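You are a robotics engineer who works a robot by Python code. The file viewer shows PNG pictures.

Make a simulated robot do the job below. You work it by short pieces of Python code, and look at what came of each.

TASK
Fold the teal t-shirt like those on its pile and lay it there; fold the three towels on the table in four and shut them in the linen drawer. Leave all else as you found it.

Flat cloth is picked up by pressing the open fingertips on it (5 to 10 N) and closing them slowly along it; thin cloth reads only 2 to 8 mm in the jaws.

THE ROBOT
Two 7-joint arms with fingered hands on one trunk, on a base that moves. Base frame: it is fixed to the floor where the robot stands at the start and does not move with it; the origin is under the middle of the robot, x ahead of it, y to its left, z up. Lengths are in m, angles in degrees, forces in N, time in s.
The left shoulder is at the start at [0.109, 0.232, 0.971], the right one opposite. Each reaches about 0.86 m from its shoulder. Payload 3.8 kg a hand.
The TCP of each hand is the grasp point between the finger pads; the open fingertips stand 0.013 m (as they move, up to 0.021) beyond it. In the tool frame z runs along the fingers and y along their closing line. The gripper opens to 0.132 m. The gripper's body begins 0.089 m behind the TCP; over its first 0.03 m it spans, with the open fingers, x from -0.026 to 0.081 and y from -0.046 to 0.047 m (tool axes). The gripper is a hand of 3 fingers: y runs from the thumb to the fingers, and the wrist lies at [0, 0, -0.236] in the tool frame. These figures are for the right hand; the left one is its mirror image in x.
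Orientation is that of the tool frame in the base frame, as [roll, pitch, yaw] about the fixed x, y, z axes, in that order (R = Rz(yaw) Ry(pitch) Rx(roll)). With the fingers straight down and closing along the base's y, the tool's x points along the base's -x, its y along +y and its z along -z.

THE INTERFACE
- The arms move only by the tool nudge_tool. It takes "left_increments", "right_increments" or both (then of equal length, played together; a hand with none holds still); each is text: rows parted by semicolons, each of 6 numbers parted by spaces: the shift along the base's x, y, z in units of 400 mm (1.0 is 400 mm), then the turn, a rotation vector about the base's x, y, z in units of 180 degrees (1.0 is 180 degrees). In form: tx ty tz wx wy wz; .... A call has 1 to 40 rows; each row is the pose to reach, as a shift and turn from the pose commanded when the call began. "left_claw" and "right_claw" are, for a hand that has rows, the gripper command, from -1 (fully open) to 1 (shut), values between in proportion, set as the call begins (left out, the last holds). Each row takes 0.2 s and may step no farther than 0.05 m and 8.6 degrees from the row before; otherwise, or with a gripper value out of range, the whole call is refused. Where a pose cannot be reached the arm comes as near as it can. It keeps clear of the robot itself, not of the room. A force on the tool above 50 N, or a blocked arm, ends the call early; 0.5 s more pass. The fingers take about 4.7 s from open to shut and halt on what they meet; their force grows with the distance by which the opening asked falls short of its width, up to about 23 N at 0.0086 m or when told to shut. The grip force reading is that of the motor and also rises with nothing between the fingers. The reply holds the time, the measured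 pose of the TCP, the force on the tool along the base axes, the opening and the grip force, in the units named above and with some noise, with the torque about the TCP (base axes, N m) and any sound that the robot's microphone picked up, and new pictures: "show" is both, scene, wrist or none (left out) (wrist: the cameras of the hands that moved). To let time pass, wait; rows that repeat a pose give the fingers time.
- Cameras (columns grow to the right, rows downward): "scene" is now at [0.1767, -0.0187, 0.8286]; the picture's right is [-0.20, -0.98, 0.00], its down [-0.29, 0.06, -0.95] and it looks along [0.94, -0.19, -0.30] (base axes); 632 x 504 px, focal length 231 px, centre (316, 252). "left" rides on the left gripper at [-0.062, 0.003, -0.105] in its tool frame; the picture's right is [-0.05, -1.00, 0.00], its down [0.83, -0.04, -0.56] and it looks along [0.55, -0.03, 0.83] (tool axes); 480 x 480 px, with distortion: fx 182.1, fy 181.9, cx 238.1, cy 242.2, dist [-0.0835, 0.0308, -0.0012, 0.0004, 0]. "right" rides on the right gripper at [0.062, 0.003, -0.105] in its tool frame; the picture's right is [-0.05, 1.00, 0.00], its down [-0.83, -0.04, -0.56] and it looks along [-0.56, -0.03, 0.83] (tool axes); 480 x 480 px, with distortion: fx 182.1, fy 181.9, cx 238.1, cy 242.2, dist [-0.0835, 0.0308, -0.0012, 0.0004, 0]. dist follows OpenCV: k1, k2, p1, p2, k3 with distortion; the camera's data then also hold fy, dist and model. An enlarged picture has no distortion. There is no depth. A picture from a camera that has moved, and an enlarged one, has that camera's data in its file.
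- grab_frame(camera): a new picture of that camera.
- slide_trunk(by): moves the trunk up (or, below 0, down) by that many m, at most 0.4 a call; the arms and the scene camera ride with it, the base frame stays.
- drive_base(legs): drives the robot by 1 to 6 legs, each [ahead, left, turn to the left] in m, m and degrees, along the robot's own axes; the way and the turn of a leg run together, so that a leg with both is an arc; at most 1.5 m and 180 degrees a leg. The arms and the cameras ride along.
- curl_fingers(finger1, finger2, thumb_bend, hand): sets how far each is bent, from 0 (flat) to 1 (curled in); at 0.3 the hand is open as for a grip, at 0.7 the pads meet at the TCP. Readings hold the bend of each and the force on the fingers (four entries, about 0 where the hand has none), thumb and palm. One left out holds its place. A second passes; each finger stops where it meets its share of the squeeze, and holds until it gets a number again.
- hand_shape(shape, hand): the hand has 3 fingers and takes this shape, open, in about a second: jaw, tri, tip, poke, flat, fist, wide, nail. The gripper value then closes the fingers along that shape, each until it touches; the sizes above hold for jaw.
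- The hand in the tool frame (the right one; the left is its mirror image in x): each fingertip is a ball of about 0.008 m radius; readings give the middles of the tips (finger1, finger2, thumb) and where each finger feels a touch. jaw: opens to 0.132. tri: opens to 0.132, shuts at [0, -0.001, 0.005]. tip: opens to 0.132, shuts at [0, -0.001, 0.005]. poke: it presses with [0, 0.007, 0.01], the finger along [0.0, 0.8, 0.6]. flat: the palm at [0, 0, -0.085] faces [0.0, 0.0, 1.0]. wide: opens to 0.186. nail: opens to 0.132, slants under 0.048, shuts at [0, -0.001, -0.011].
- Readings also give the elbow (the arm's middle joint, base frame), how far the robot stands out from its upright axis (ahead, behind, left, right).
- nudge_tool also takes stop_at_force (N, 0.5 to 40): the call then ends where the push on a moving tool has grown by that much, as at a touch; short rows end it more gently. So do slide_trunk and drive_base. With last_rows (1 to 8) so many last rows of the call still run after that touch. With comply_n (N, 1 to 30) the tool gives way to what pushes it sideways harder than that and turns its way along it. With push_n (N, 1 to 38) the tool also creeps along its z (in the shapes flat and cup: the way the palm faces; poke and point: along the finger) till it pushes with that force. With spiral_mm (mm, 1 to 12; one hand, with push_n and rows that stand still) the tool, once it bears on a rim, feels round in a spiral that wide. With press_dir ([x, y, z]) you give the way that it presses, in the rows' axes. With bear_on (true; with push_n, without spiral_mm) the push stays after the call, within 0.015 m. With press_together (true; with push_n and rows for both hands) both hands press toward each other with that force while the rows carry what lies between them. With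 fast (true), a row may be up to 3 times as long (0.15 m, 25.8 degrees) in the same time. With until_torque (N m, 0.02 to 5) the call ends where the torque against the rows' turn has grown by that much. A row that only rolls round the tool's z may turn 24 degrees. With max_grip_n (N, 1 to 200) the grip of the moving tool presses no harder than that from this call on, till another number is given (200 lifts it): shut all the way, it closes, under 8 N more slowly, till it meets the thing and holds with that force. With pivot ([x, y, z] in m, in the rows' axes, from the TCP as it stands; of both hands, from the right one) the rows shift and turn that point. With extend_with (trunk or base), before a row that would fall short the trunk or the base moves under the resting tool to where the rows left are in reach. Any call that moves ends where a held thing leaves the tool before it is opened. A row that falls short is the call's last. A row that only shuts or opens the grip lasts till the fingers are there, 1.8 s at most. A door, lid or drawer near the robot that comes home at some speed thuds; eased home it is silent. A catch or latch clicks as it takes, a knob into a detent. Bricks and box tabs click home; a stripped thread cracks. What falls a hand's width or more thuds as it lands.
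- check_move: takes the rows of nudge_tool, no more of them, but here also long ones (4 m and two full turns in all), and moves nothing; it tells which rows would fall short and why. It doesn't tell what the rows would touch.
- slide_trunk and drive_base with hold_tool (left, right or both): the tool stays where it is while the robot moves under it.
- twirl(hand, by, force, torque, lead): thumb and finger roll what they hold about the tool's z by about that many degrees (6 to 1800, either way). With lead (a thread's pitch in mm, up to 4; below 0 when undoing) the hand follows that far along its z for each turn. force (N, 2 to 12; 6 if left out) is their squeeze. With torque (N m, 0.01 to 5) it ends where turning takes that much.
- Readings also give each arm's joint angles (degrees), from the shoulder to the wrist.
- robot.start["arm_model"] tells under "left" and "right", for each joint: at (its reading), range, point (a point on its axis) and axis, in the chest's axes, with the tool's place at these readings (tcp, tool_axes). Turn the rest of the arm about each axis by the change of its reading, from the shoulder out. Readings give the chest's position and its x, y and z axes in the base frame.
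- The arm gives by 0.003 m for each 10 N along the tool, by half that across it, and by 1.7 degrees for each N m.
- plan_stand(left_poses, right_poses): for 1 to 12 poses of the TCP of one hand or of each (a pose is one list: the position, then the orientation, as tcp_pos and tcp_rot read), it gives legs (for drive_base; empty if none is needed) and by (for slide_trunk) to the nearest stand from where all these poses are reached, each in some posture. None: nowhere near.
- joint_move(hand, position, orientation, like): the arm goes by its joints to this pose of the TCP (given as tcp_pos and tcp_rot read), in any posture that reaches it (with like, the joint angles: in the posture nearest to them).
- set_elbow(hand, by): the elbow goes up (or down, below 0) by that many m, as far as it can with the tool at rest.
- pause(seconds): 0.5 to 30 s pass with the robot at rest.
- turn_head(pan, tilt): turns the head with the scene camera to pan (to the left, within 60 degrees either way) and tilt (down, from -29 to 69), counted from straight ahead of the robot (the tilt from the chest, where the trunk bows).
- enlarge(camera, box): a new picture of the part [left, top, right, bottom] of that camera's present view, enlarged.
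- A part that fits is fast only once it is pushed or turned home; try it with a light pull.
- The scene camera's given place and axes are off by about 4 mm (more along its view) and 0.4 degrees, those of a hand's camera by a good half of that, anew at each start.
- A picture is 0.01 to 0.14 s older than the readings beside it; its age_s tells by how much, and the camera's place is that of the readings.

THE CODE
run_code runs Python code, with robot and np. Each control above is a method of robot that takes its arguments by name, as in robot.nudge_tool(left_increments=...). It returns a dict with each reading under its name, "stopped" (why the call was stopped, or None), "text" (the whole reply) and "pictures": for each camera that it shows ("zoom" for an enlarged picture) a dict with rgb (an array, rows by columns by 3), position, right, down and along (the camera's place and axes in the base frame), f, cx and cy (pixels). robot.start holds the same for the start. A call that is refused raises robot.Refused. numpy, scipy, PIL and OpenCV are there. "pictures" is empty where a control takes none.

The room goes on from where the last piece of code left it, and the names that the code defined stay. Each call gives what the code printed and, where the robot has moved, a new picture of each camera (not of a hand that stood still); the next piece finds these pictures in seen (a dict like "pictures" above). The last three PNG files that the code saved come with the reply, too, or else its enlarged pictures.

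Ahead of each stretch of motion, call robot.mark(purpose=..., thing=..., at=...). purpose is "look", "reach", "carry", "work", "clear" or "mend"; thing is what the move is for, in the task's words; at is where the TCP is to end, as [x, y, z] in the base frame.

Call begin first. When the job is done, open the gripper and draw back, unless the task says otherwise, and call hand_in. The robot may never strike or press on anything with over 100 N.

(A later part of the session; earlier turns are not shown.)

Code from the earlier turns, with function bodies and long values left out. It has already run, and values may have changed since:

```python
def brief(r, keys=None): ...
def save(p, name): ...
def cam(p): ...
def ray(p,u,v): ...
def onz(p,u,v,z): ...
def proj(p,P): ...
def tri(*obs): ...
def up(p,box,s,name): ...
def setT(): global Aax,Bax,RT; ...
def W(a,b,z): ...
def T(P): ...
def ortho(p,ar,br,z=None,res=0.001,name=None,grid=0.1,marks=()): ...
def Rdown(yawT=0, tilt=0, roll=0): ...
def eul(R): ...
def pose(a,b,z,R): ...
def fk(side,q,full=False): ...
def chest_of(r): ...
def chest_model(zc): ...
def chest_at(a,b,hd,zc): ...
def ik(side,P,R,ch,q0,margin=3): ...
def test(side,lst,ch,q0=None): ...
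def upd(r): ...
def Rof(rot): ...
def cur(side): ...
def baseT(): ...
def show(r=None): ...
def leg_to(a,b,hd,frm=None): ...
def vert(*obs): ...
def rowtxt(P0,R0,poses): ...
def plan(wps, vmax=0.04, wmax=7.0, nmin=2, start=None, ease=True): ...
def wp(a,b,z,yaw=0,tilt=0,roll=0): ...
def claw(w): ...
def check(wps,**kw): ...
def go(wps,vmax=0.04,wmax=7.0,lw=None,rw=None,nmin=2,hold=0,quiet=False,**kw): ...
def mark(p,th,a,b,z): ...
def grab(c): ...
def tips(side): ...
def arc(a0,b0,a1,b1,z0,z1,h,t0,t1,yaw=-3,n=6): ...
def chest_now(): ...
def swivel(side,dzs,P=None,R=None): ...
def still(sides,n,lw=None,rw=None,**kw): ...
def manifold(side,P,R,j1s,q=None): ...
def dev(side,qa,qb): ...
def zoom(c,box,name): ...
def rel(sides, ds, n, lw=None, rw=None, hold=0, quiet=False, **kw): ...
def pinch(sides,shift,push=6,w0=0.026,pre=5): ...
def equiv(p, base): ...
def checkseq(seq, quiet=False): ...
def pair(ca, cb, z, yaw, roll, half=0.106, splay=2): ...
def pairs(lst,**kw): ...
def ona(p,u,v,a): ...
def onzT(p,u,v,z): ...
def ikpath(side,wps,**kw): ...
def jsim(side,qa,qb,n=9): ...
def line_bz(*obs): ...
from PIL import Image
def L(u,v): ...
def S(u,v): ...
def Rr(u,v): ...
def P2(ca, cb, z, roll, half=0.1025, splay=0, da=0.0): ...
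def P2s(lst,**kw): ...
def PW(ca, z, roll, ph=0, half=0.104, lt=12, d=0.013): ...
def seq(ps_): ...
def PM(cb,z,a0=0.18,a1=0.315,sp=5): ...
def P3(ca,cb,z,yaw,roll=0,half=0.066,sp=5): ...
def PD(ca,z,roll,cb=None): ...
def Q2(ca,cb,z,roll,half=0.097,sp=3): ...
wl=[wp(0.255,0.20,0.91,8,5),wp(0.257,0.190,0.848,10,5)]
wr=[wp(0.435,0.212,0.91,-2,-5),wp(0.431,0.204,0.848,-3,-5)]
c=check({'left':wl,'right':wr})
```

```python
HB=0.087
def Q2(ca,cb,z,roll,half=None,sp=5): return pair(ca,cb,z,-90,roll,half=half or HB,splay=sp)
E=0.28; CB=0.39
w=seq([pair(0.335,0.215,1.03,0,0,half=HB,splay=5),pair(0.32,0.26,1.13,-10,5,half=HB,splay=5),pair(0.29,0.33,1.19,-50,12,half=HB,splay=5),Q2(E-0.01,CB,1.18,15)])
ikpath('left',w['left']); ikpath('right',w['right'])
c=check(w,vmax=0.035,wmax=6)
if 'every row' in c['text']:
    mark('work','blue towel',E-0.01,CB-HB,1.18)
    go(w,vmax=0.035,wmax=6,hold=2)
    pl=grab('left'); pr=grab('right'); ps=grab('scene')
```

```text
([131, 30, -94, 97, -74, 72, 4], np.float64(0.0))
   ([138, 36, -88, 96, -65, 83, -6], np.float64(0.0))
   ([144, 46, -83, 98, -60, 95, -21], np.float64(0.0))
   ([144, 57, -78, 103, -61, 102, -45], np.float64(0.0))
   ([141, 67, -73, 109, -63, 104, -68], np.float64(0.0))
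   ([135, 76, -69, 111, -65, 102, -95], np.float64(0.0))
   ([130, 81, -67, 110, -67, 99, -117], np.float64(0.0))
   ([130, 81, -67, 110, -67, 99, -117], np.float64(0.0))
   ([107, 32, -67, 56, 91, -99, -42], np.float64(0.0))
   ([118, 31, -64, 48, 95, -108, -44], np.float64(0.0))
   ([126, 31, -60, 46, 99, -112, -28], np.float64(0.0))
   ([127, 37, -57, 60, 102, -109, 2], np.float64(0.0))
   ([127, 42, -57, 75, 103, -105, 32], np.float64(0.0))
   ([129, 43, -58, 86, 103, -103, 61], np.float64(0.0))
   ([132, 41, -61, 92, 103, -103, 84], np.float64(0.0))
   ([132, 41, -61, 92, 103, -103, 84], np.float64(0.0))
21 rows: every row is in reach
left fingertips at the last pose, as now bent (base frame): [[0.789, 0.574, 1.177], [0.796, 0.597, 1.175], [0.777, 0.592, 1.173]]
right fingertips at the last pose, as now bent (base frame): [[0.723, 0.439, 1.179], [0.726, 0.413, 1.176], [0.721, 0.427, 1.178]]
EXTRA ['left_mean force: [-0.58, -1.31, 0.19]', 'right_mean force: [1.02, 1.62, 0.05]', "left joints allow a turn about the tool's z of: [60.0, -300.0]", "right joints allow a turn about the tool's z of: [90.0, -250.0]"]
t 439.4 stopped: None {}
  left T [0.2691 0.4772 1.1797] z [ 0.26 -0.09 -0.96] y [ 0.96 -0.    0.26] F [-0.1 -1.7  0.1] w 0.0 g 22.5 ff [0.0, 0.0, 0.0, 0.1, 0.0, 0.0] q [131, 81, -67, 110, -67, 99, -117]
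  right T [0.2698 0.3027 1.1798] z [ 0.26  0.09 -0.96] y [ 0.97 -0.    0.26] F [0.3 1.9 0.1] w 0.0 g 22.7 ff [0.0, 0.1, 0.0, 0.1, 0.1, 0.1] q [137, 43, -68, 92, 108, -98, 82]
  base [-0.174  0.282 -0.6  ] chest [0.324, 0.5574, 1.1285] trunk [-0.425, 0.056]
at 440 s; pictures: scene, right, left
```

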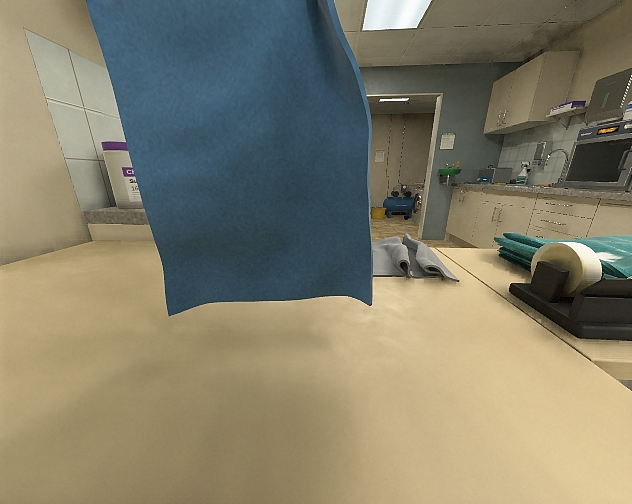

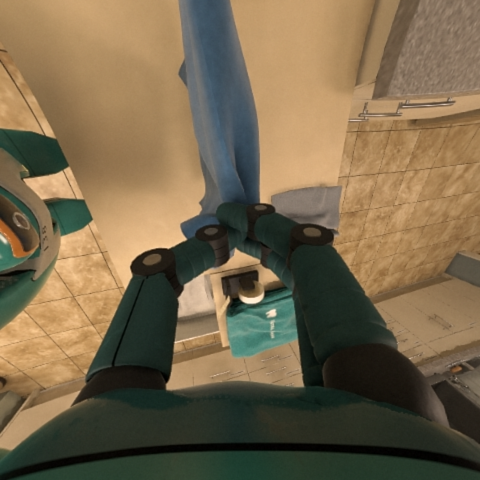

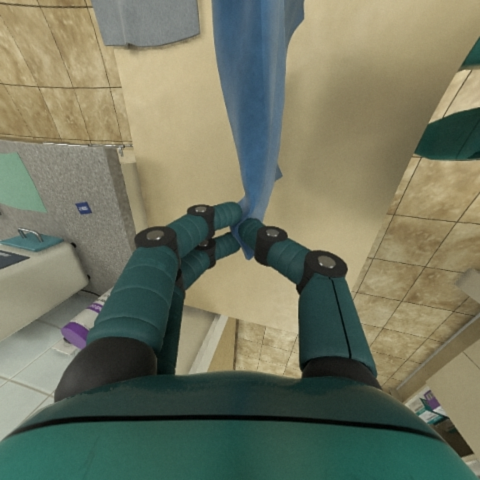

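```python
X,e=tri((pl,282,177),(ps,170,315)); print('L',T(X).round(3),e)
X,e=tri((pr,179,75),(ps,170,315)); print('L by r',T(X).round(3),e)
X,e=tri((pl,303,20),(ps,371,305)); print('R',T(X).round(3),e)
for u,v in [(260,301),(210,303),(335,296),(371,305),(370,120),(90,0),(335,0)]: print((u,v),ona(ps,u,v,0.27).round(3))
z1=zoom('left',[150,130,350,330],'z1.png'); z2=zoom('right',[130,130,330,330],'z2.png')
```

```text
L [0.257 0.486 0.846] [0.0009, 0.0009]
L by r [0.253 0.48  0.85 ] [0.0005, 0.0005]
R [0.26  0.243 0.869] [0.0021, 0.0021]
(260, 301) [0.27  0.374 0.864]
(210, 303) [0.27  0.439 0.858]
(335, 296) [0.27  0.282 0.874]
(371, 305) [0.27  0.24  0.864]
(370, 120) [0.27  0.255 1.059]
(90, 0) [0.27  0.504 1.156]
(335, 0) [0.27  0.289 1.147]
at 441 s; pictures: z1.png, z2.png
```

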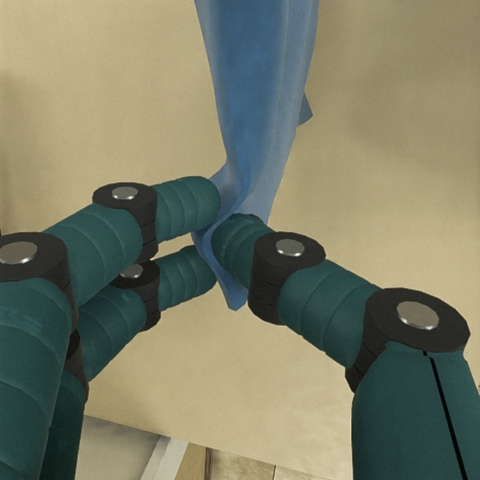

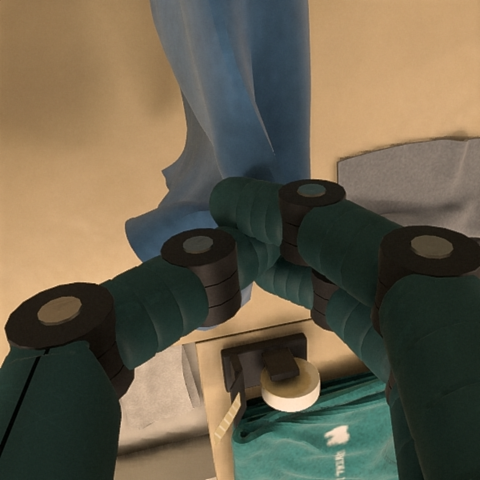

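```python
def QW(ca,z,roll,ph=0,half=None,d=0.014,sp=5):
    half=half or HB
    da=d*np.sin(np.radians(ph)); dz=-d*np.cos(np.radians(ph))
    return {'left':wp(ca,CB+half,z,-90,sp,roll),'right':wp(ca+da,CB-half,z+dz,-90,-sp,roll)}
CB=0.395
w=seq([QW(E-0.01,1.163,15),QW(E+0.015,1.149,15),QW(E+0.065,1.118,15),QW(E+0.13,1.058,15),QW(E+0.195,0.99,18)])
c=check(w,vmax=0.028)
if 'every row' in c['text']:
    mark('work','blue towel',E+0.195,CB-HB,0.976)
    go(w,vmax=0.028)
    ps=grab('scene'); pl=grab('left'); pr=grab('right')
    ims=[ortho(p,(0.2,0.55),(0.2,0.58),0.823,0.001,None,0.05) for p in (ps,pl,pr)]
    Image.fromarray(np.hstack(ims)).save('o.png')
    z1=zoom('scene',[130,150,400,370],'z1.png')
```

```text
12 rows: every row is in reach
left fingertips at the last pose, as now bent (base frame): [[0.981, 0.505, 0.988], [0.989, 0.527, 0.987], [0.972, 0.521, 0.985]]
right fingertips at the last pose, as now bent (base frame): [[0.915, 0.369, 0.975], [0.917, 0.343, 0.973], [0.915, 0.357, 0.975]]
EXTRA ["left joints allow a turn about the tool's z of: [30.0, -310.0]", "right joints allow a turn about the tool's z of: [110.0, -230.0]"]
t 444.1 stopped: None {}
  left T [0.4751 0.4821 0.9891] z [ 0.3  -0.08 -0.95] y [0.95 0.   0.3 ] F [ 0.3 -1.7  0. ] w 0.0 g 22.9 ff [0.1, 0.0, 0.0, 0.0, 0.0, 0.0] q [109, 62, -77, 81, -88, 76, -136]
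  right T [0.4744 0.3084 0.9757] z [ 0.31  0.09 -0.95] y [0.95 0.   0.31] F [0.3 2.  0.3] w 0.0 g 23.1 ff [0.1, 0.1, 0.1, 0.0, 0.0, 0.0] q [116, 28, -78, 60, 87, -77, 57]
  base [-0.174  0.282 -0.6  ] chest [0.3235, 0.5576, 1.1294] trunk [-0.425, 0.056]
at 444 s; pictures: scene, right, left, o.png, z1.png
```

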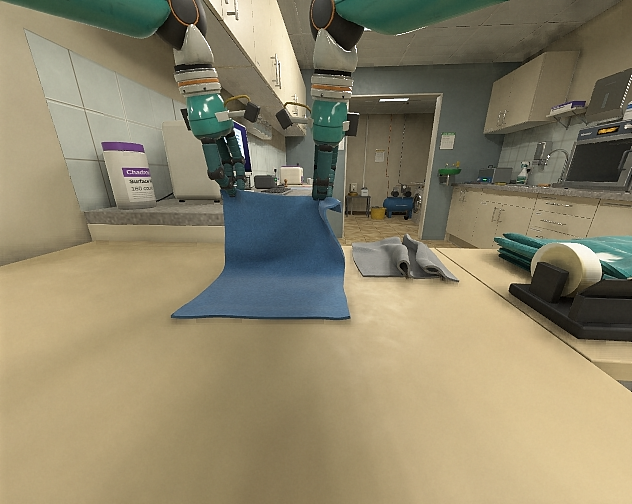

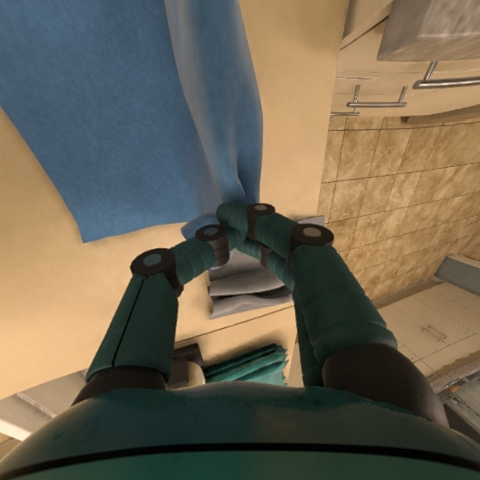

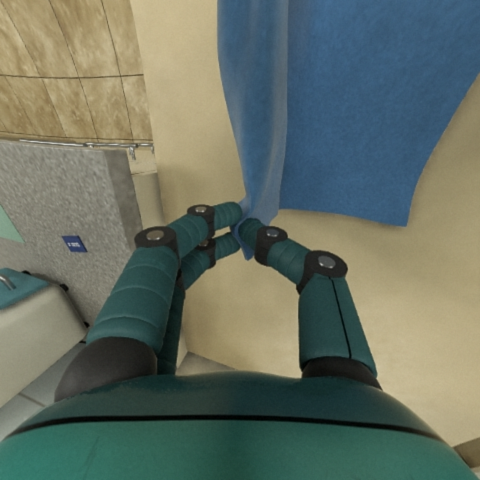

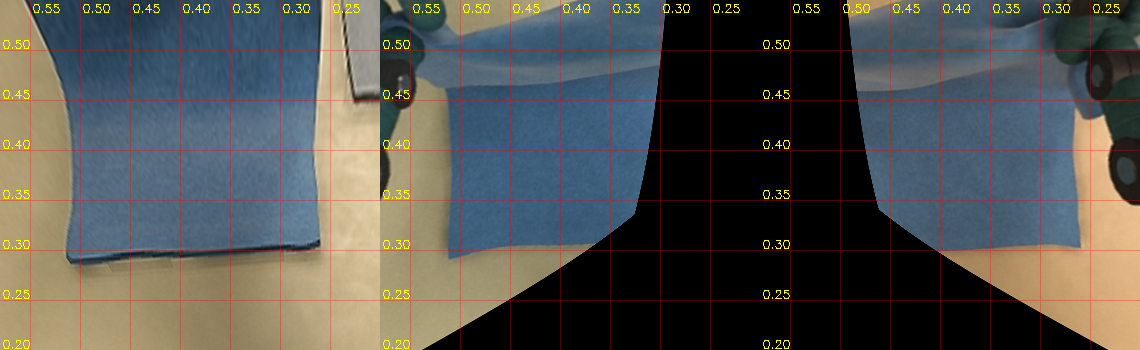

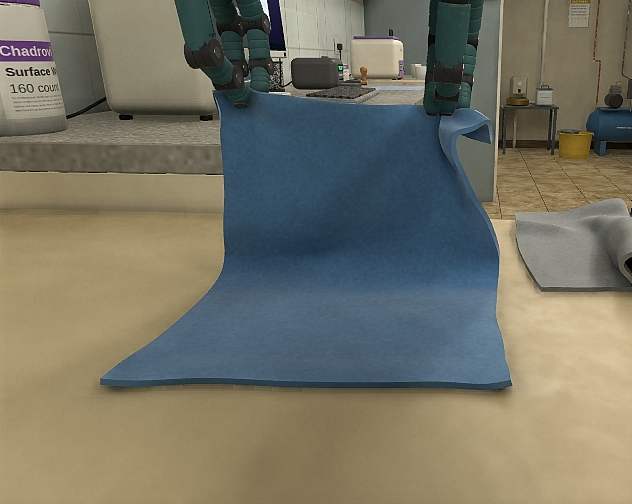

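```python
CB=0.399; E=0.293
w=seq([QW(E+0.145,0.957,22,30,d=0.016),QW(E+0.088,0.90,30,60,d=0.018),QW(E+0.030,0.85,38,90,d=0.020)])
c=check(w,vmax=0.03)
if 'every row' in c['text']:
    mark('work','blue towel',E+0.05,CB-HB,0.85)
    go(w,vmax=0.03)
    z0=zoom('scene',[140,230,390,370],'z0.png')
    z1=zoom('left',[130,110,350,330],'z1.png'); z2=zoom('right',[110,110,350,350],'z2.png')
```

```text
8 rows: every row is in reach
left fingertips at the last pose, as now bent (base frame): [[0.841, 0.564, 0.851], [0.85, 0.586, 0.85], [0.835, 0.579, 0.843]]
right fingertips at the last pose, as now bent (base frame): [[0.795, 0.42, 0.848], [0.797, 0.394, 0.85], [0.794, 0.408, 0.849]]
EXTRA ["left joints allow a turn about the tool's z of: [120.0, -330.0]", "right joints allow a turn about the tool's z of: [140.0, -340.0]"]
t 446.3 stopped: None {}
  left T [0.3228 0.4851 0.8511] z [ 0.61 -0.09 -0.78] y [0.79 0.   0.62] F [ 1.1 -2.7  1.1] w 0.0 g 22.3 ff [0.1, 0.0, 0.1, 0.0, 0.0, 0.0] q [87, 79, -85, 134, -145, 62, -87]
  right T [0.3427 0.312  0.8497] z [ 0.61  0.09 -0.78] y [ 0.79 -0.    0.62] F [0.3 3.1 0.7] w 0.0 g 22.4 ff [0.1, 0.0, 0.0, 0.1, 0.0, 0.0] q [108, 33, -95, 110, 45, -75, 111]
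  base [-0.174  0.282 -0.6  ] chest [0.3238, 0.5574, 1.129] trunk [-0.425, 0.056]
at 446 s; pictures: scene, right, left, z0.png, z1.png, z2.png
```

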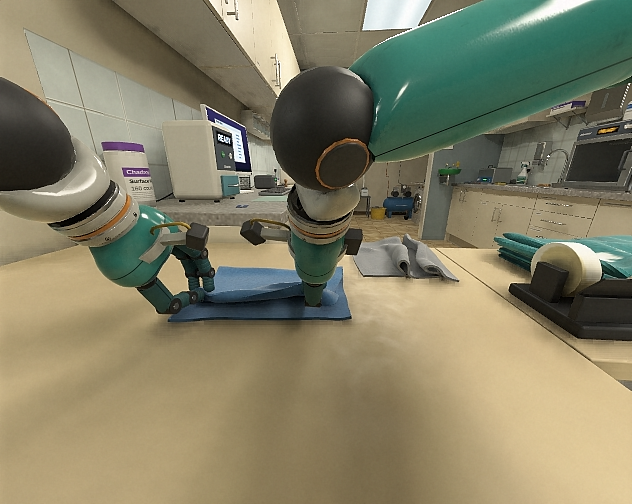

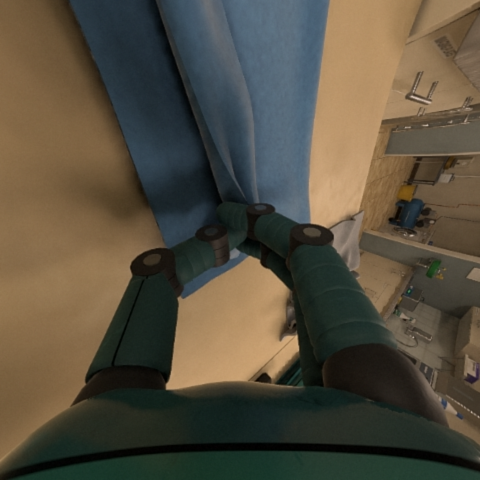

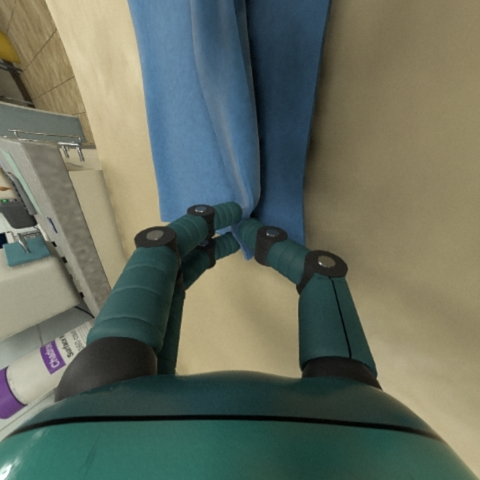

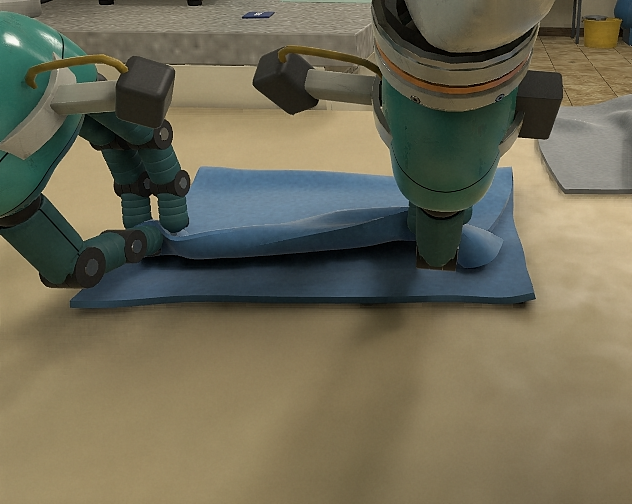

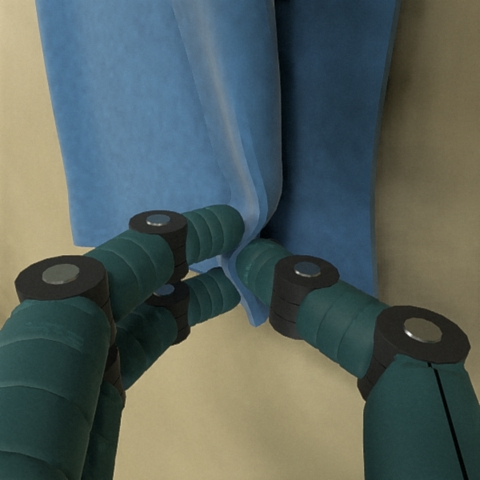

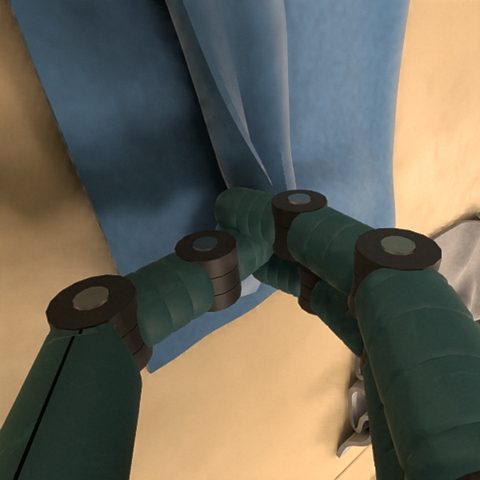

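```python
z0=zoom('scene',[295,265,365,325],'z0.png'); z2=zoom('right',[170,210,290,330],'z2.png')
```

```text
at 446 s; pictures: z0.png, z2.png
```

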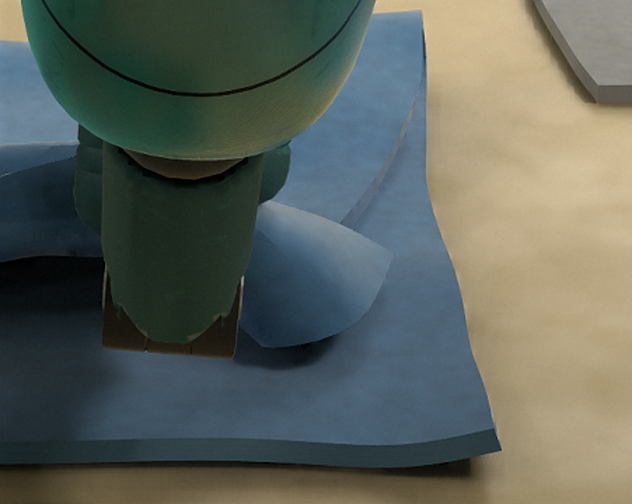

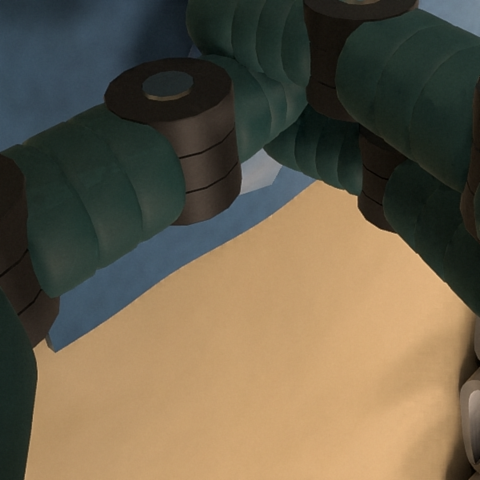

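```python
wl=[wp(0.320,0.486,0.856,-90,5,38),wp(0.285,0.495,0.88,-88,4,34),wp(0.31,0.51,0.93,-55,0,14),wp(0.41,0.45,0.93,-15,-4,0),wp(0.45,0.39,0.90,0,-5)]
wr=[wp(0.340,0.310,0.856,-90,-5,38),wp(0.30,0.298,0.88,-88,-4,34),wp(0.275,0.29,0.92,-55,2,14),wp(0.295,0.35,0.92,-15,5,2),wp(0.315,0.385,0.90,0,5)]
ikpath('left',wl); ikpath('right',wr)
c=check({'left':wl,'right':wr})
if 'every row' in c['text']:
    mark('clear','blue towel',0.30,0.298,0.88)
    go({'left':wl[:1],'right':wr[:1]},nmin=5,lw=0.026,rw=0.026,quiet=True)
    go({'left':wl[1:2],'right':wr[1:2]},vmax=0.025,quiet=True)
    z0=zoom('scene',[140,230,390,370],'z0.png')
    z1=zoom('left',[130,60,350,330],'z1.png'); z2=zoom('right',[130,90,370,330],'z2.png')
```

```text
([88, 80, -84, 137, -142, 65, -87], np.float64(0.0))
   ([81, 78, -60, 136, -118, 84, -87], np.float64(0.0))
   ([88, 72, -58, 121, -102, 96, -79], np.float64(0.0))
   ([91, 63, -59, 102, -97, 100, -68], np.float64(0.0))
   ([97, 49, -59, 75, -94, 102, -60], np.float64(0.0))
   ([101, 33, -62, 51, -97, 99, -51], np.float64(0.0))
   ([101, 33, -62, 51, -97, 99, -51], np.float64(0.0))
   ([110, 35, -94, 113, 47, -76, 110], np.float64(0.0))
   ([115, 42, -89, 119, 66, -74, 92], np.float64(0.0))
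   ([116, 43, -85, 112, 85, -73, 59], np.float64(0.0))
   ([117, 37, -85, 101, 92, -76, 31], np.float64(0.0))
   ([118, 25, -84, 85, 95, -81, 3], np.float64(0.0))
   ([117, 20, -85, 76, 94, -80, -10], np.float64(0.0))
16 rows: every row is in reach
left fingertips at the last pose, as now bent (base frame): [[0.936, 0.443, 0.894], [0.913, 0.451, 0.897], [0.92, 0.434, 0.897]]
right fingertips at the last pose, as now bent (base frame): [[0.783, 0.486, 0.899], [0.809, 0.486, 0.898], [0.795, 0.485, 0.9]]
EXTRA ["left joints allow a turn about the tool's z of: [120.0, -330.0]", "right joints allow a turn about the tool's z of: [140.0, -340.0]"]
EXTRA ["left joints allow a turn about the tool's z of: [90.0, -310.0]", "right joints allow a turn about the tool's z of: [110.0, -340.0]"]
at 449 s; pictures: scene, right, left, z0.png, z1.png, z2.png
```

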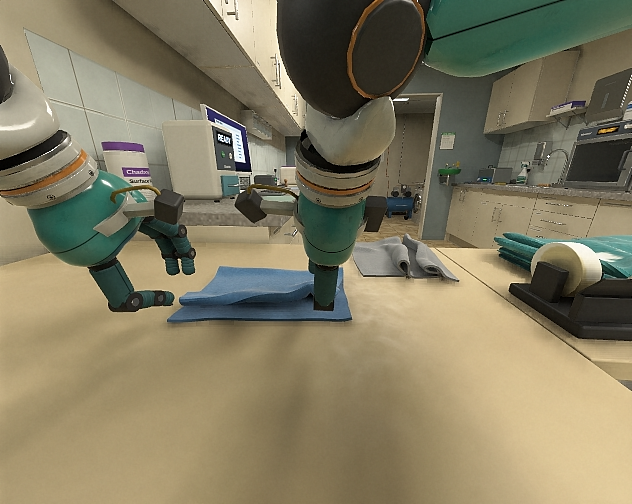

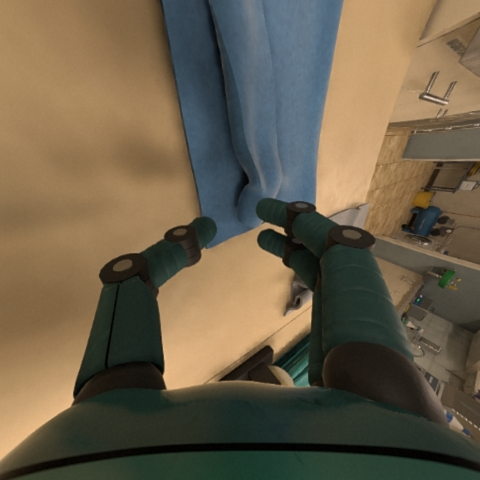

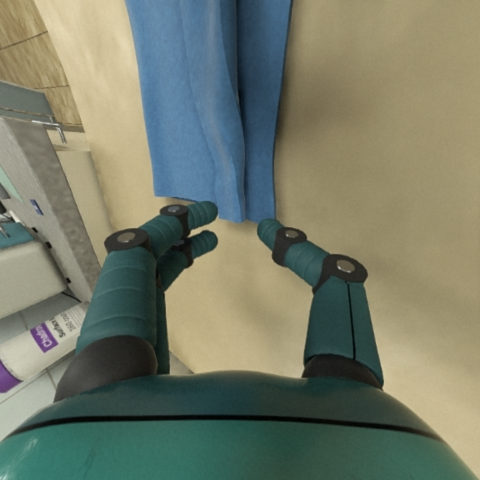

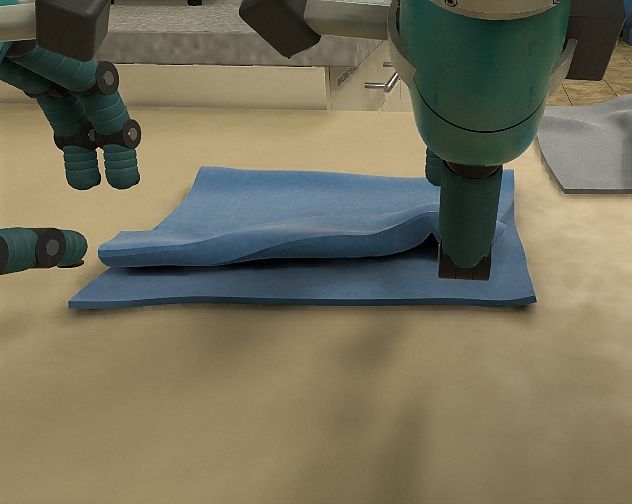

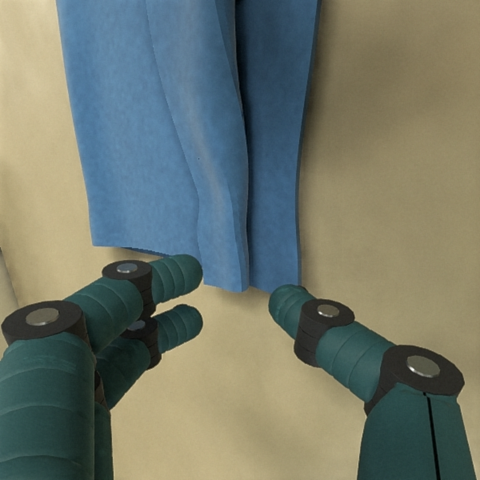

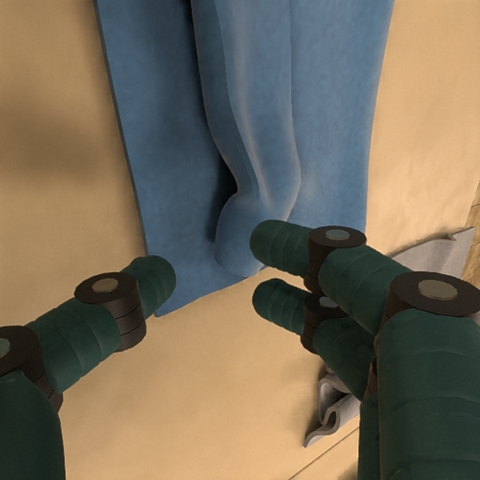

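```python
def SW(ca,z,roll,bl=0.472,br=0.302,sp=5): return {'left':wp(ca,bl,z,-90,sp,roll),'right':wp(ca+0.012,br,z,-90,-sp,roll)}
w=seq([SW(0.31,0.90,10),SW(0.343,0.868,-15)])
c=check(w)
if 'every row' in c['text']:
    mark('mend','blue towel',0.355,0.302,0.868)
    go(w,wmax=6,lw=0.075,rw=0.075)
    print(tips('left'),tips('right'))
    ps=grab('scene'); pl=grab('left'); pr=grab('right')
    ims=[ortho(p,(0.25,0.52),(0.22,0.55),0.832,0.0007,None,0.05,marks=[t[:2] for s in ('left','right') for t in tips(s)]) for p in (pl,pr)]
    Image.fromarray(np.hstack(ims)).save('o.png')
    z0=zoom('scene',[150,230,380,350],'z0.png')
```

```text
8 rows: every row is in reach
left fingertips at the last pose, as now bent (base frame): [[0.866, 0.539, 0.859], [0.874, 0.561, 0.857], [0.831, 0.565, 0.87]]
right fingertips at the last pose, as now bent (base frame): [[0.824, 0.399, 0.859], [0.816, 0.377, 0.857], [0.781, 0.403, 0.87]]
EXTRA ["left joints allow a turn about the tool's z of: [30.0, -330.0]", "right joints allow a turn about the tool's z of: [120.0, -220.0]"]
t 451.2 stopped: None {}
  left T [0.3427 0.4723 0.868 ] z [-0.26 -0.08 -0.96] y [ 0.97  0.   -0.26] F [-0.6  0.4 -0.1] w 0.074 g 0.0 ff [0.0, 0.0, 0.1, 0.1, 0.1, 0.0] q [100, 59, -82, 82, -71, 87, -136]
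  right T [0.3545 0.3026 0.8675] z [-0.26  0.09 -0.96] y [ 0.96  0.   -0.26] F [ 0.4 -0.1  0.3] w 0.0741 g 0.0 ff [0.0, 0.1, 0.0, 0.1, 0.0, 0.0] q [106, 24, -78, 56, 106, -90, 53]
  base [-0.174  0.282 -0.6  ] chest [0.3243, 0.5574, 1.1283] trunk [-0.425, 0.056]
[array([0.38534135, 0.46038002, 0.8524553 ]), array([0.3846613 , 0.48411368, 0.85079072]), array([0.29722783, 0.47171766, 0.87603211])] [array([0.39723716, 0.31532968, 0.85138163]), array([0.39652521, 0.29147609, 0.84992584]), array([0.30865798, 0.30300117, 0.87567971])]
at 451 s; pictures: scene, right, left, o.png, z0.png
```

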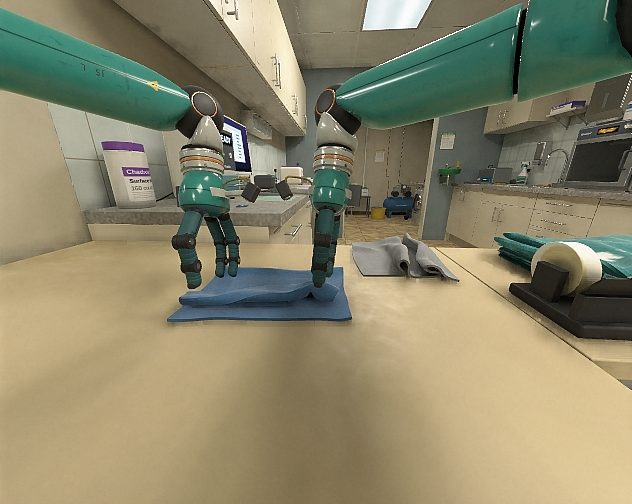

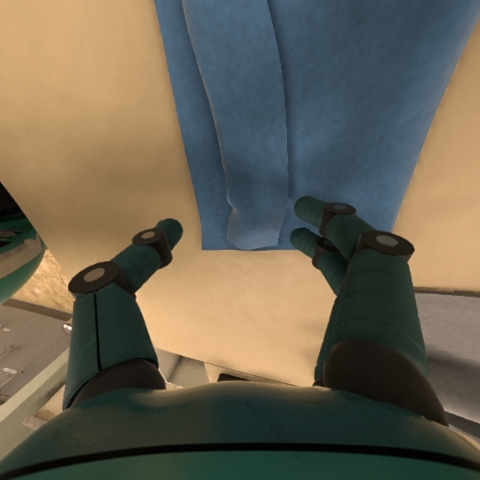

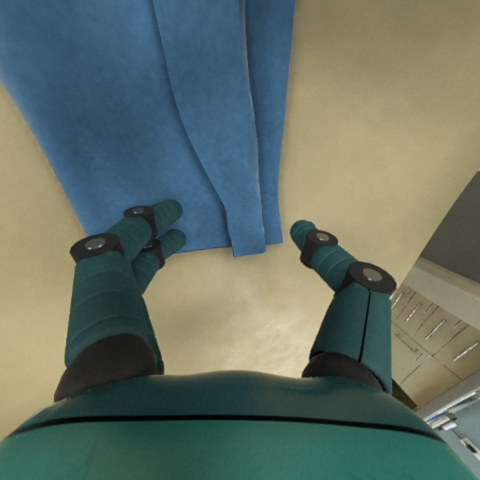

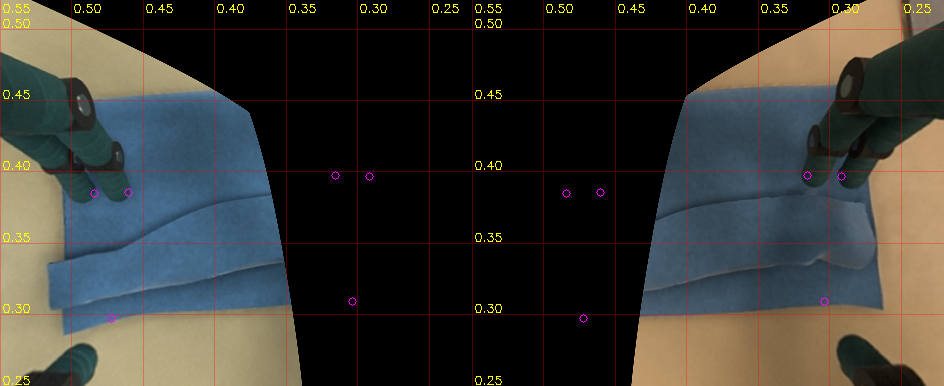

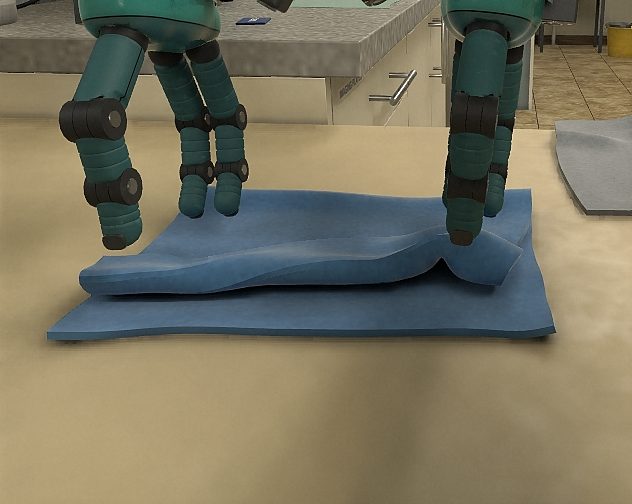

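```python
def SW2(al,ar,z,roll=-15,bl=0.472,br=0.302,sp=5): return {'left':wp(al,bl,z,-90,sp,roll),'right':wp(ar,br,z,-90,-sp,roll)}
go(seq([SW2(0.325,0.360,0.8535)]),vmax=0.012)
go(seq([SW2(0.28,0.31,0.8535),SW2(0.245,0.268,0.856)]),vmax=0.015)
ps=grab('scene'); pl=grab('left'); pr=grab('right')
ims=[ortho(p,(0.22,0.50),(0.22,0.55),0.830,0.0007,None,0.05,marks=[t[:2] for s in ('left','right') for t in tips(s)]) for p in (pl,pr)]
Image.fromarray(np.hstack(ims)).save('o.png')
z0=zoom('scene',[120,230,400,380],'z0.png')
```

```text
EXTRA ["left joints allow a turn about the tool's z of: [40.0, -330.0]", "right joints allow a turn about the tool's z of: [120.0, -220.0]"]
t 452.1 stopped: None {}
  left T [0.3254 0.4717 0.8537] z [-0.26 -0.09 -0.96] y [ 0.97 -0.   -0.26] F [-0.3  0.2  0.1] w 0.0741 g 0.0 ff [0.0, 0.0, 0.0, 0.1, 0.0, 0.1] q [98, 60, -82, 87, -72, 84, -133]
  right T [0.3602 0.3014 0.8537] z [-0.25  0.09 -0.96] y [ 0.97 -0.   -0.25] F [0.6 0.  0.4] w 0.0741 g 0.0 ff [0.0, 0.0, 0.0, 0.1, 0.0, 0.0] q [106, 23, -81, 54, 107, -88, 52]
  base [-0.174  0.282 -0.6  ] chest [0.3237, 0.5573, 1.1288] trunk [-0.425, 0.056]
EXTRA ["left joints allow a turn about the tool's z of: [50.0, -320.0]", "right joints allow a turn about the tool's z of: [130.0, -240.0]"]
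t 453.9 stopped: None {}
  left T [0.245  0.4719 0.8559] z [-0.26 -0.08 -0.96] y [ 0.97  0.   -0.26] F [-0.4  0.6 -0.1] w 0.0741 g 0.1 ff [0.0, 0.0, 0.0, 0.1, 0.1, 0.0] q [98, 70, -83, 108, -74, 79, -122]
  right T [0.2676 0.3023 0.856 ] z [-0.26  0.08 -0.96] y [ 0.97  0.   -0.26] F [ 0.8 -0.   0.4] w 0.0743 g 0.0 ff [0.1, 0.0, 0.0, 0.0, 0.0, 0.0] q [105, 33, -81, 84, 106, -82, 72]
  base [-0.174  0.282 -0.6  ] chest [0.3242, 0.5571, 1.1279] trunk [-0.425, 0.056]
at 454 s; pictures: scene, right, left, o.png, z0.png
```

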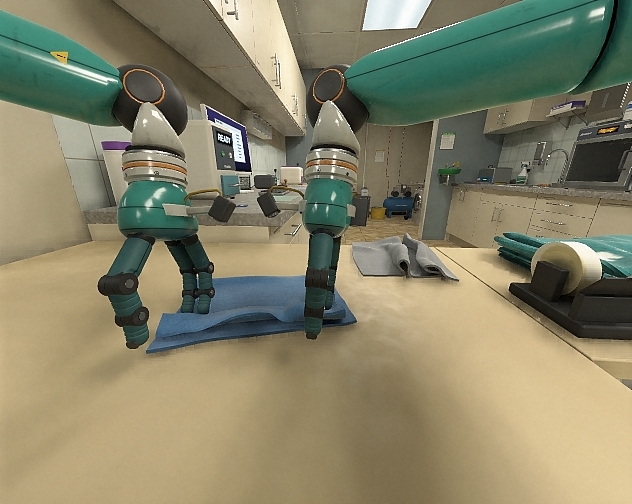

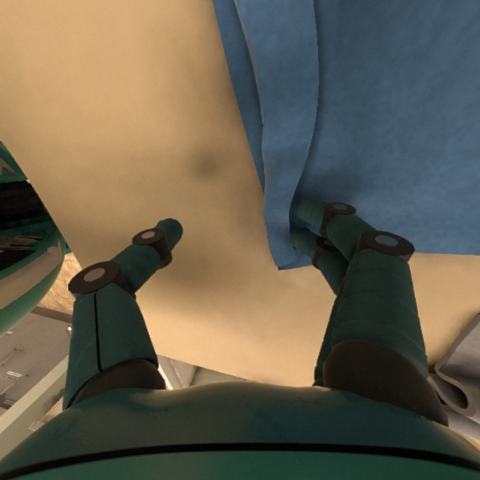

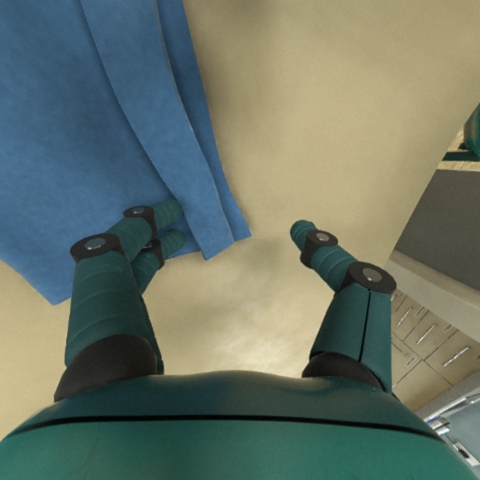

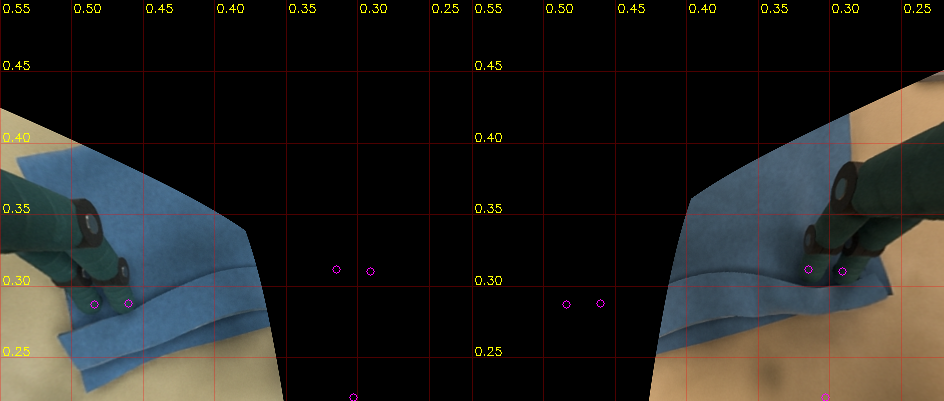

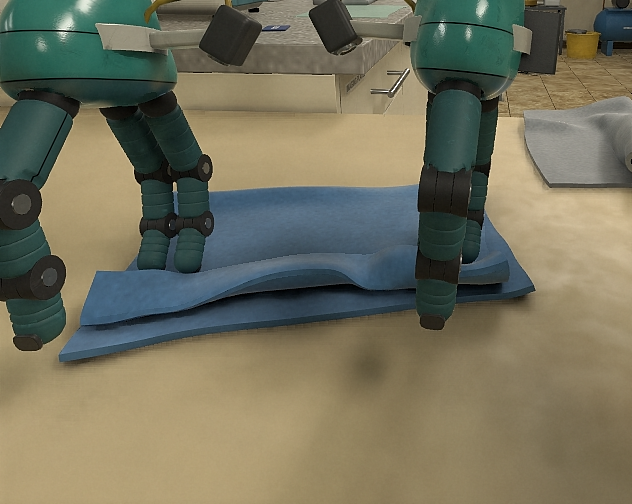

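```python
z0=zoom('scene',[140,275,240,360],'z0.png')
z1=zoom('left',[140,170,260,290],'z1.png'); z2=zoom('right',[240,170,350,280],'z2.png')
X,e=tri((pl,205,260),(ps,163,314)); print('flap corner L',T(X).round(3),e)
X,e=tri((pl,235,242),(ps,155,338)); print('hem fold L',T(X).round(3),e)
X,e=tri((pl,250,236),(ps,147,352)); print('lower corner L',T(X).round(3),e)
print(tips('left'),tips('right'))
```

```text
flap corner L [0.267 0.502 0.84 ] [0.0004, 0.0004]
hem fold L [0.239 0.496 0.826] [0.0011, 0.0011]
lower corner L [0.223 0.495 0.819] [0.0011, 0.0011]
[array([0.28758435, 0.45999285, 0.84020799]), array([0.28690515, 0.48372657, 0.83854391]), array([0.19955655, 0.47135702, 0.86409026])] [array([0.31101966, 0.31442631, 0.84094033]), array([0.30961407, 0.29095438, 0.83866372]), array([0.22166551, 0.30272903, 0.86402409])]
at 454 s; pictures: z0.png, z1.png, z2.png
```

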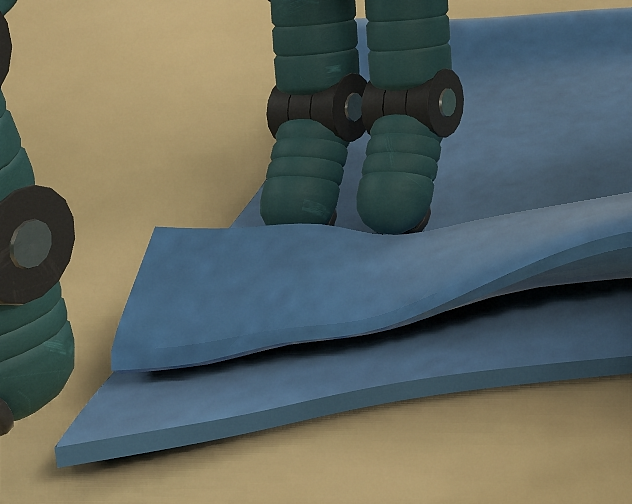

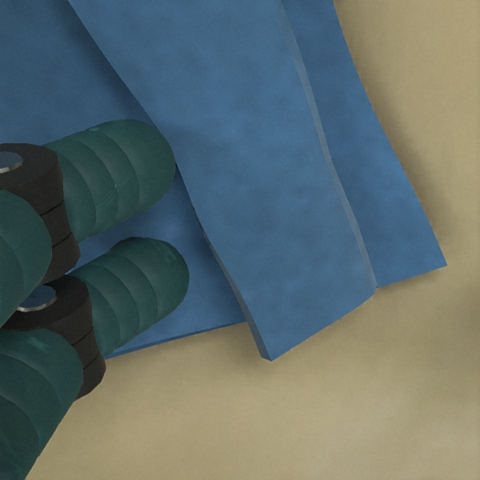

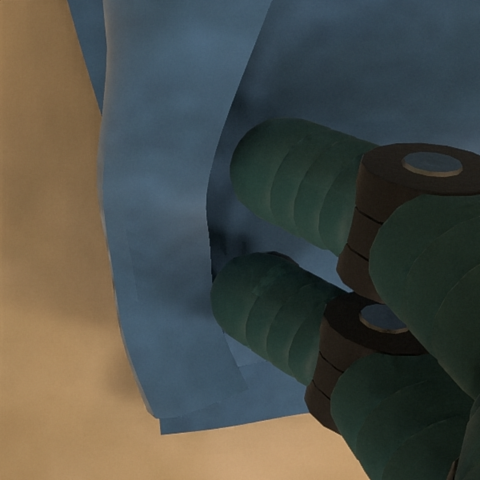

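```python
al,ar,z=0.245,0.268,0.856
w=seq([SW2(al+da,ar+da,z+dz) for da,dz in [(-0.009,0.006),(-0.018,0.011),(-0.036,0.012),(-0.058,0.008)]])
mark('mend','blue towel',0.21,0.302,0.864)
go(w,vmax=0.009)
z0=zoom('scene',[90,230,400,400],'z0.png')
```

```text
EXTRA ["left joints allow a turn about the tool's z of: [60.0, -290.0]", "right joints allow a turn about the tool's z of: [120.0, -250.0]"]
t 456.4 stopped: None {}
  left T [0.1871 0.4718 0.8645] z [-0.26 -0.09 -0.96] y [ 0.96 -0.   -0.26] F [-0.1  0.3 -0.6] w 0.0741 g 0.0 ff [0.0, 0.0, 0.0, 0.0, 0.0, 0.0] q [98, 75, -84, 122, -74, 76, -115]
  right T [0.2105 0.302  0.8645] z [-0.26  0.09 -0.96] y [ 0.96 -0.   -0.26] F [0.6 0.1 0.1] w 0.0743 g 0.1 ff [0.0, 0.0, 0.0, 0.1, 0.1, 0.0] q [104, 36, -80, 99, 104, -79, 83]
  base [-0.174  0.282 -0.6  ] chest [0.3238, 0.5573, 1.1289] trunk [-0.425, 0.056]
at 456 s; pictures: scene, right, left, z0.png
```

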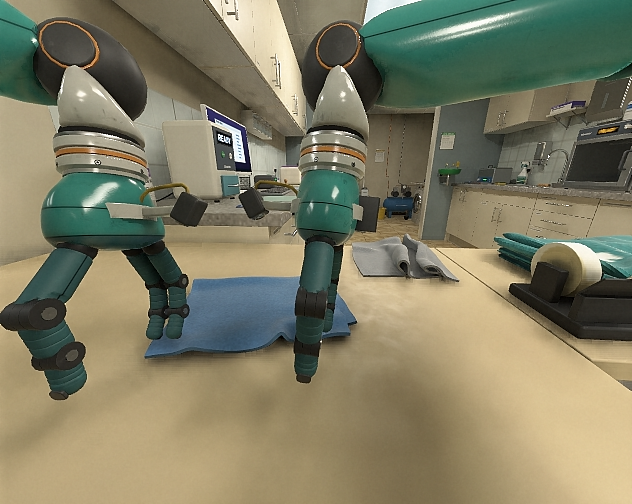

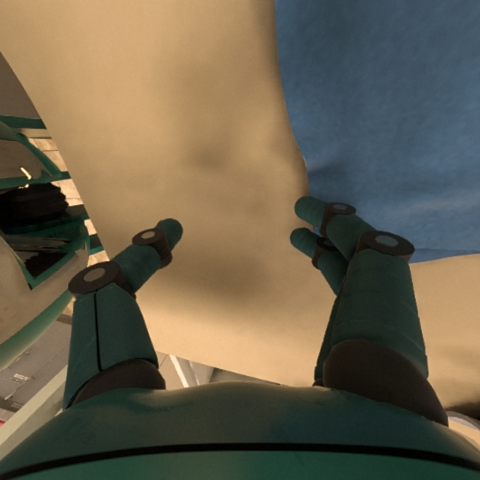

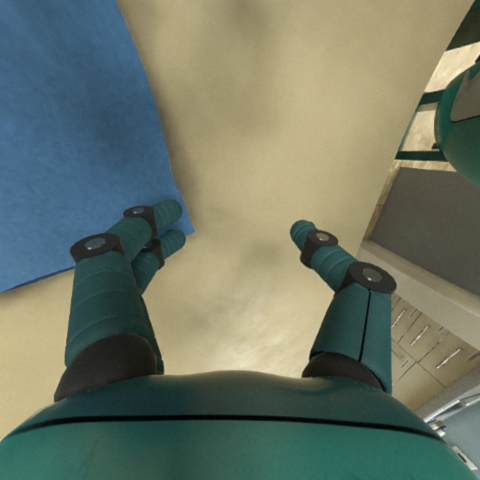

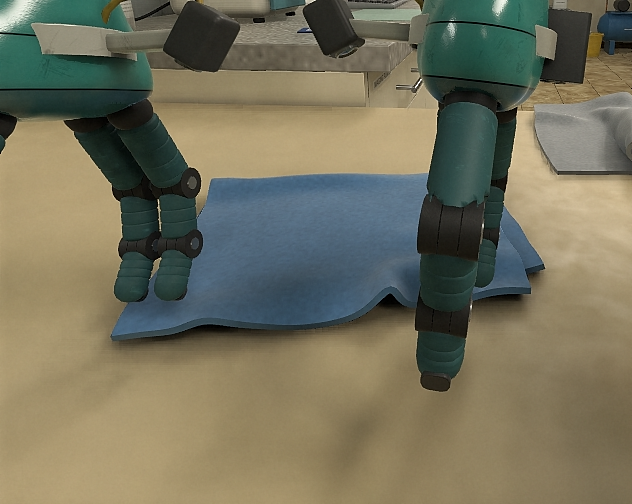

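```python
ps=grab('scene'); pl=grab('left'); pr=grab('right')
ims=[ortho(p,(0.17,0.50),(0.22,0.58),0.826,0.001,None,0.05) for p in (ps,pl,pr)]
Image.fromarray(np.hstack(ims)).save('o.png')
for n,u,v in [('nearL',112,337),('nearR top',531,291),('nearR low',545,266),('farL',212,178)]: print(n,onzT(z0,u,v,0.825).round(3))
```

```text
nearL [0.212 0.485 0.825]
nearR top [0.267 0.262 0.825]
nearR low [0.293 0.251 0.825]
farL [0.407 0.548 0.825]
at 456 s; pictures: o.png
```

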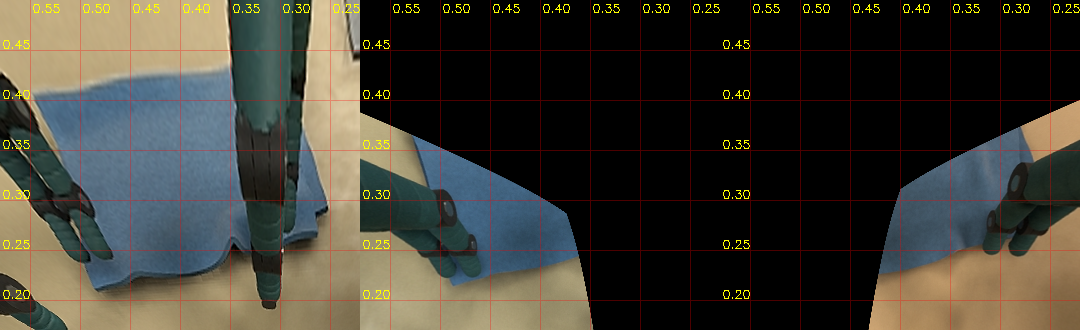

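```python
e=P3(0.338,0.397,0.885,14,half=0.065)
wl=[wp(0.22,0.50,0.91,-65,2,-8),wp(0.35,0.49,0.93,-15,-4,0),e['left']]
wr=[wp(0.215,0.30,0.905,-65,0,-8),wp(0.245,0.345,0.91,-15,5,0),e['right']]
ikpath('left',wl); ikpath('right',wr)
c=check({'left':wl,'right':wr})
if 'every row' in c['text']:
    mark('reach','blue towel',0.275,0.381,0.885)
    go({'left':wl,'right':wr},lw=0.05,rw=0.05)
    ps=grab('scene'); pl=grab('left'); pr=grab('right')
    ims=[ortho(p,(0.17,0.50),(0.22,0.58),0.828,0.001,None,0.05,marks=[t[:2] for s in ('left','right') for t in tips(s)]) for p in (ps,pl,pr)]
    Image.fromarray(np.hstack(ims)).resize((1620,495),Image.LANCZOS).save('o.png')
    z1=zoom('scene',[120,230,400,390],'z1.png')
```

```text
([99, 77, -84, 122, -74, 76, -112], np.float64(0.0))
   ([103, 83, -82, 123, -75, 77, -96], np.float64(0.0))
   ([106, 78, -83, 114, -75, 80, -77], np.float64(0.0))
   ([109, 69, -85, 99, -76, 84, -61], np.float64(0.0))
   ([110, 60, -87, 85, -75, 84, -44], np.float64(0.0))
   ([109, 48, -89, 74, -75, 82, -29], np.float64(0.0))
   ([109, 48, -89, 74, -75, 82, -29], np.float64(0.0))
   ([106, 36, -80, 99, 104, -80, 80], np.float64(0.0))
   ([111, 34, -80, 100, 102, -87, 67], np.float64(0.0))
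   ([113, 32, -80, 101, 98, -88, 49], np.float64(0.0))
   ([114, 29, -80, 99, 93, -87, 29], np.float64(0.0))
   ([114, 26, -80, 94, 90, -84, 5], np.float64(0.0))
   ([113, 22, -81, 87, 89, -82, -15], np.float64(0.0))
   ([113, 22, -81, 87, 89, -82, -15], np.float64(0.0))
16 rows: every row is in reach
left fingertips at the last pose, as now bent (base frame): [[0.902, 0.524, 0.879], [0.878, 0.528, 0.881], [0.878, 0.436, 0.88]]
right fingertips at the last pose, as now bent (base frame): [[0.75, 0.545, 0.879], [0.774, 0.541, 0.881], [0.751, 0.452, 0.881]]
EXTRA ["left joints allow a turn about the tool's z of: [140.0, -220.0]", "right joints allow a turn about the tool's z of: [190.0, -150.0]"]
t 460.1 stopped: None {}
  left T [0.4006 0.4124 0.8842] z [-0.09 -0.02 -1.  ] y [-0.24  0.97  0.01] F [-0.3  0.1 -0.1] w 0.0495 g 0.1 ff [0.0, 0.0, 0.1, 0.0, 0.0, 0.0] q [108, 48, -87, 73, -76, 83, -29]
  right T [0.2753 0.3814 0.885 ] z [ 0.08  0.02 -1.  ] y [-0.24  0.97 -0.  ] F [0.3 0.1 0.1] w 0.049 g 0.1 ff [0.1, 0.0, 0.0, 0.0, 0.0, 0.1] q [112, 22, -80, 86, 88, -82, -16]
  base [-0.174  0.282 -0.6  ] chest [0.3237, 0.5574, 1.1291] trunk [-0.425, 0.056]
at 460 s; pictures: scene, right, left, o.png, z1.png
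```

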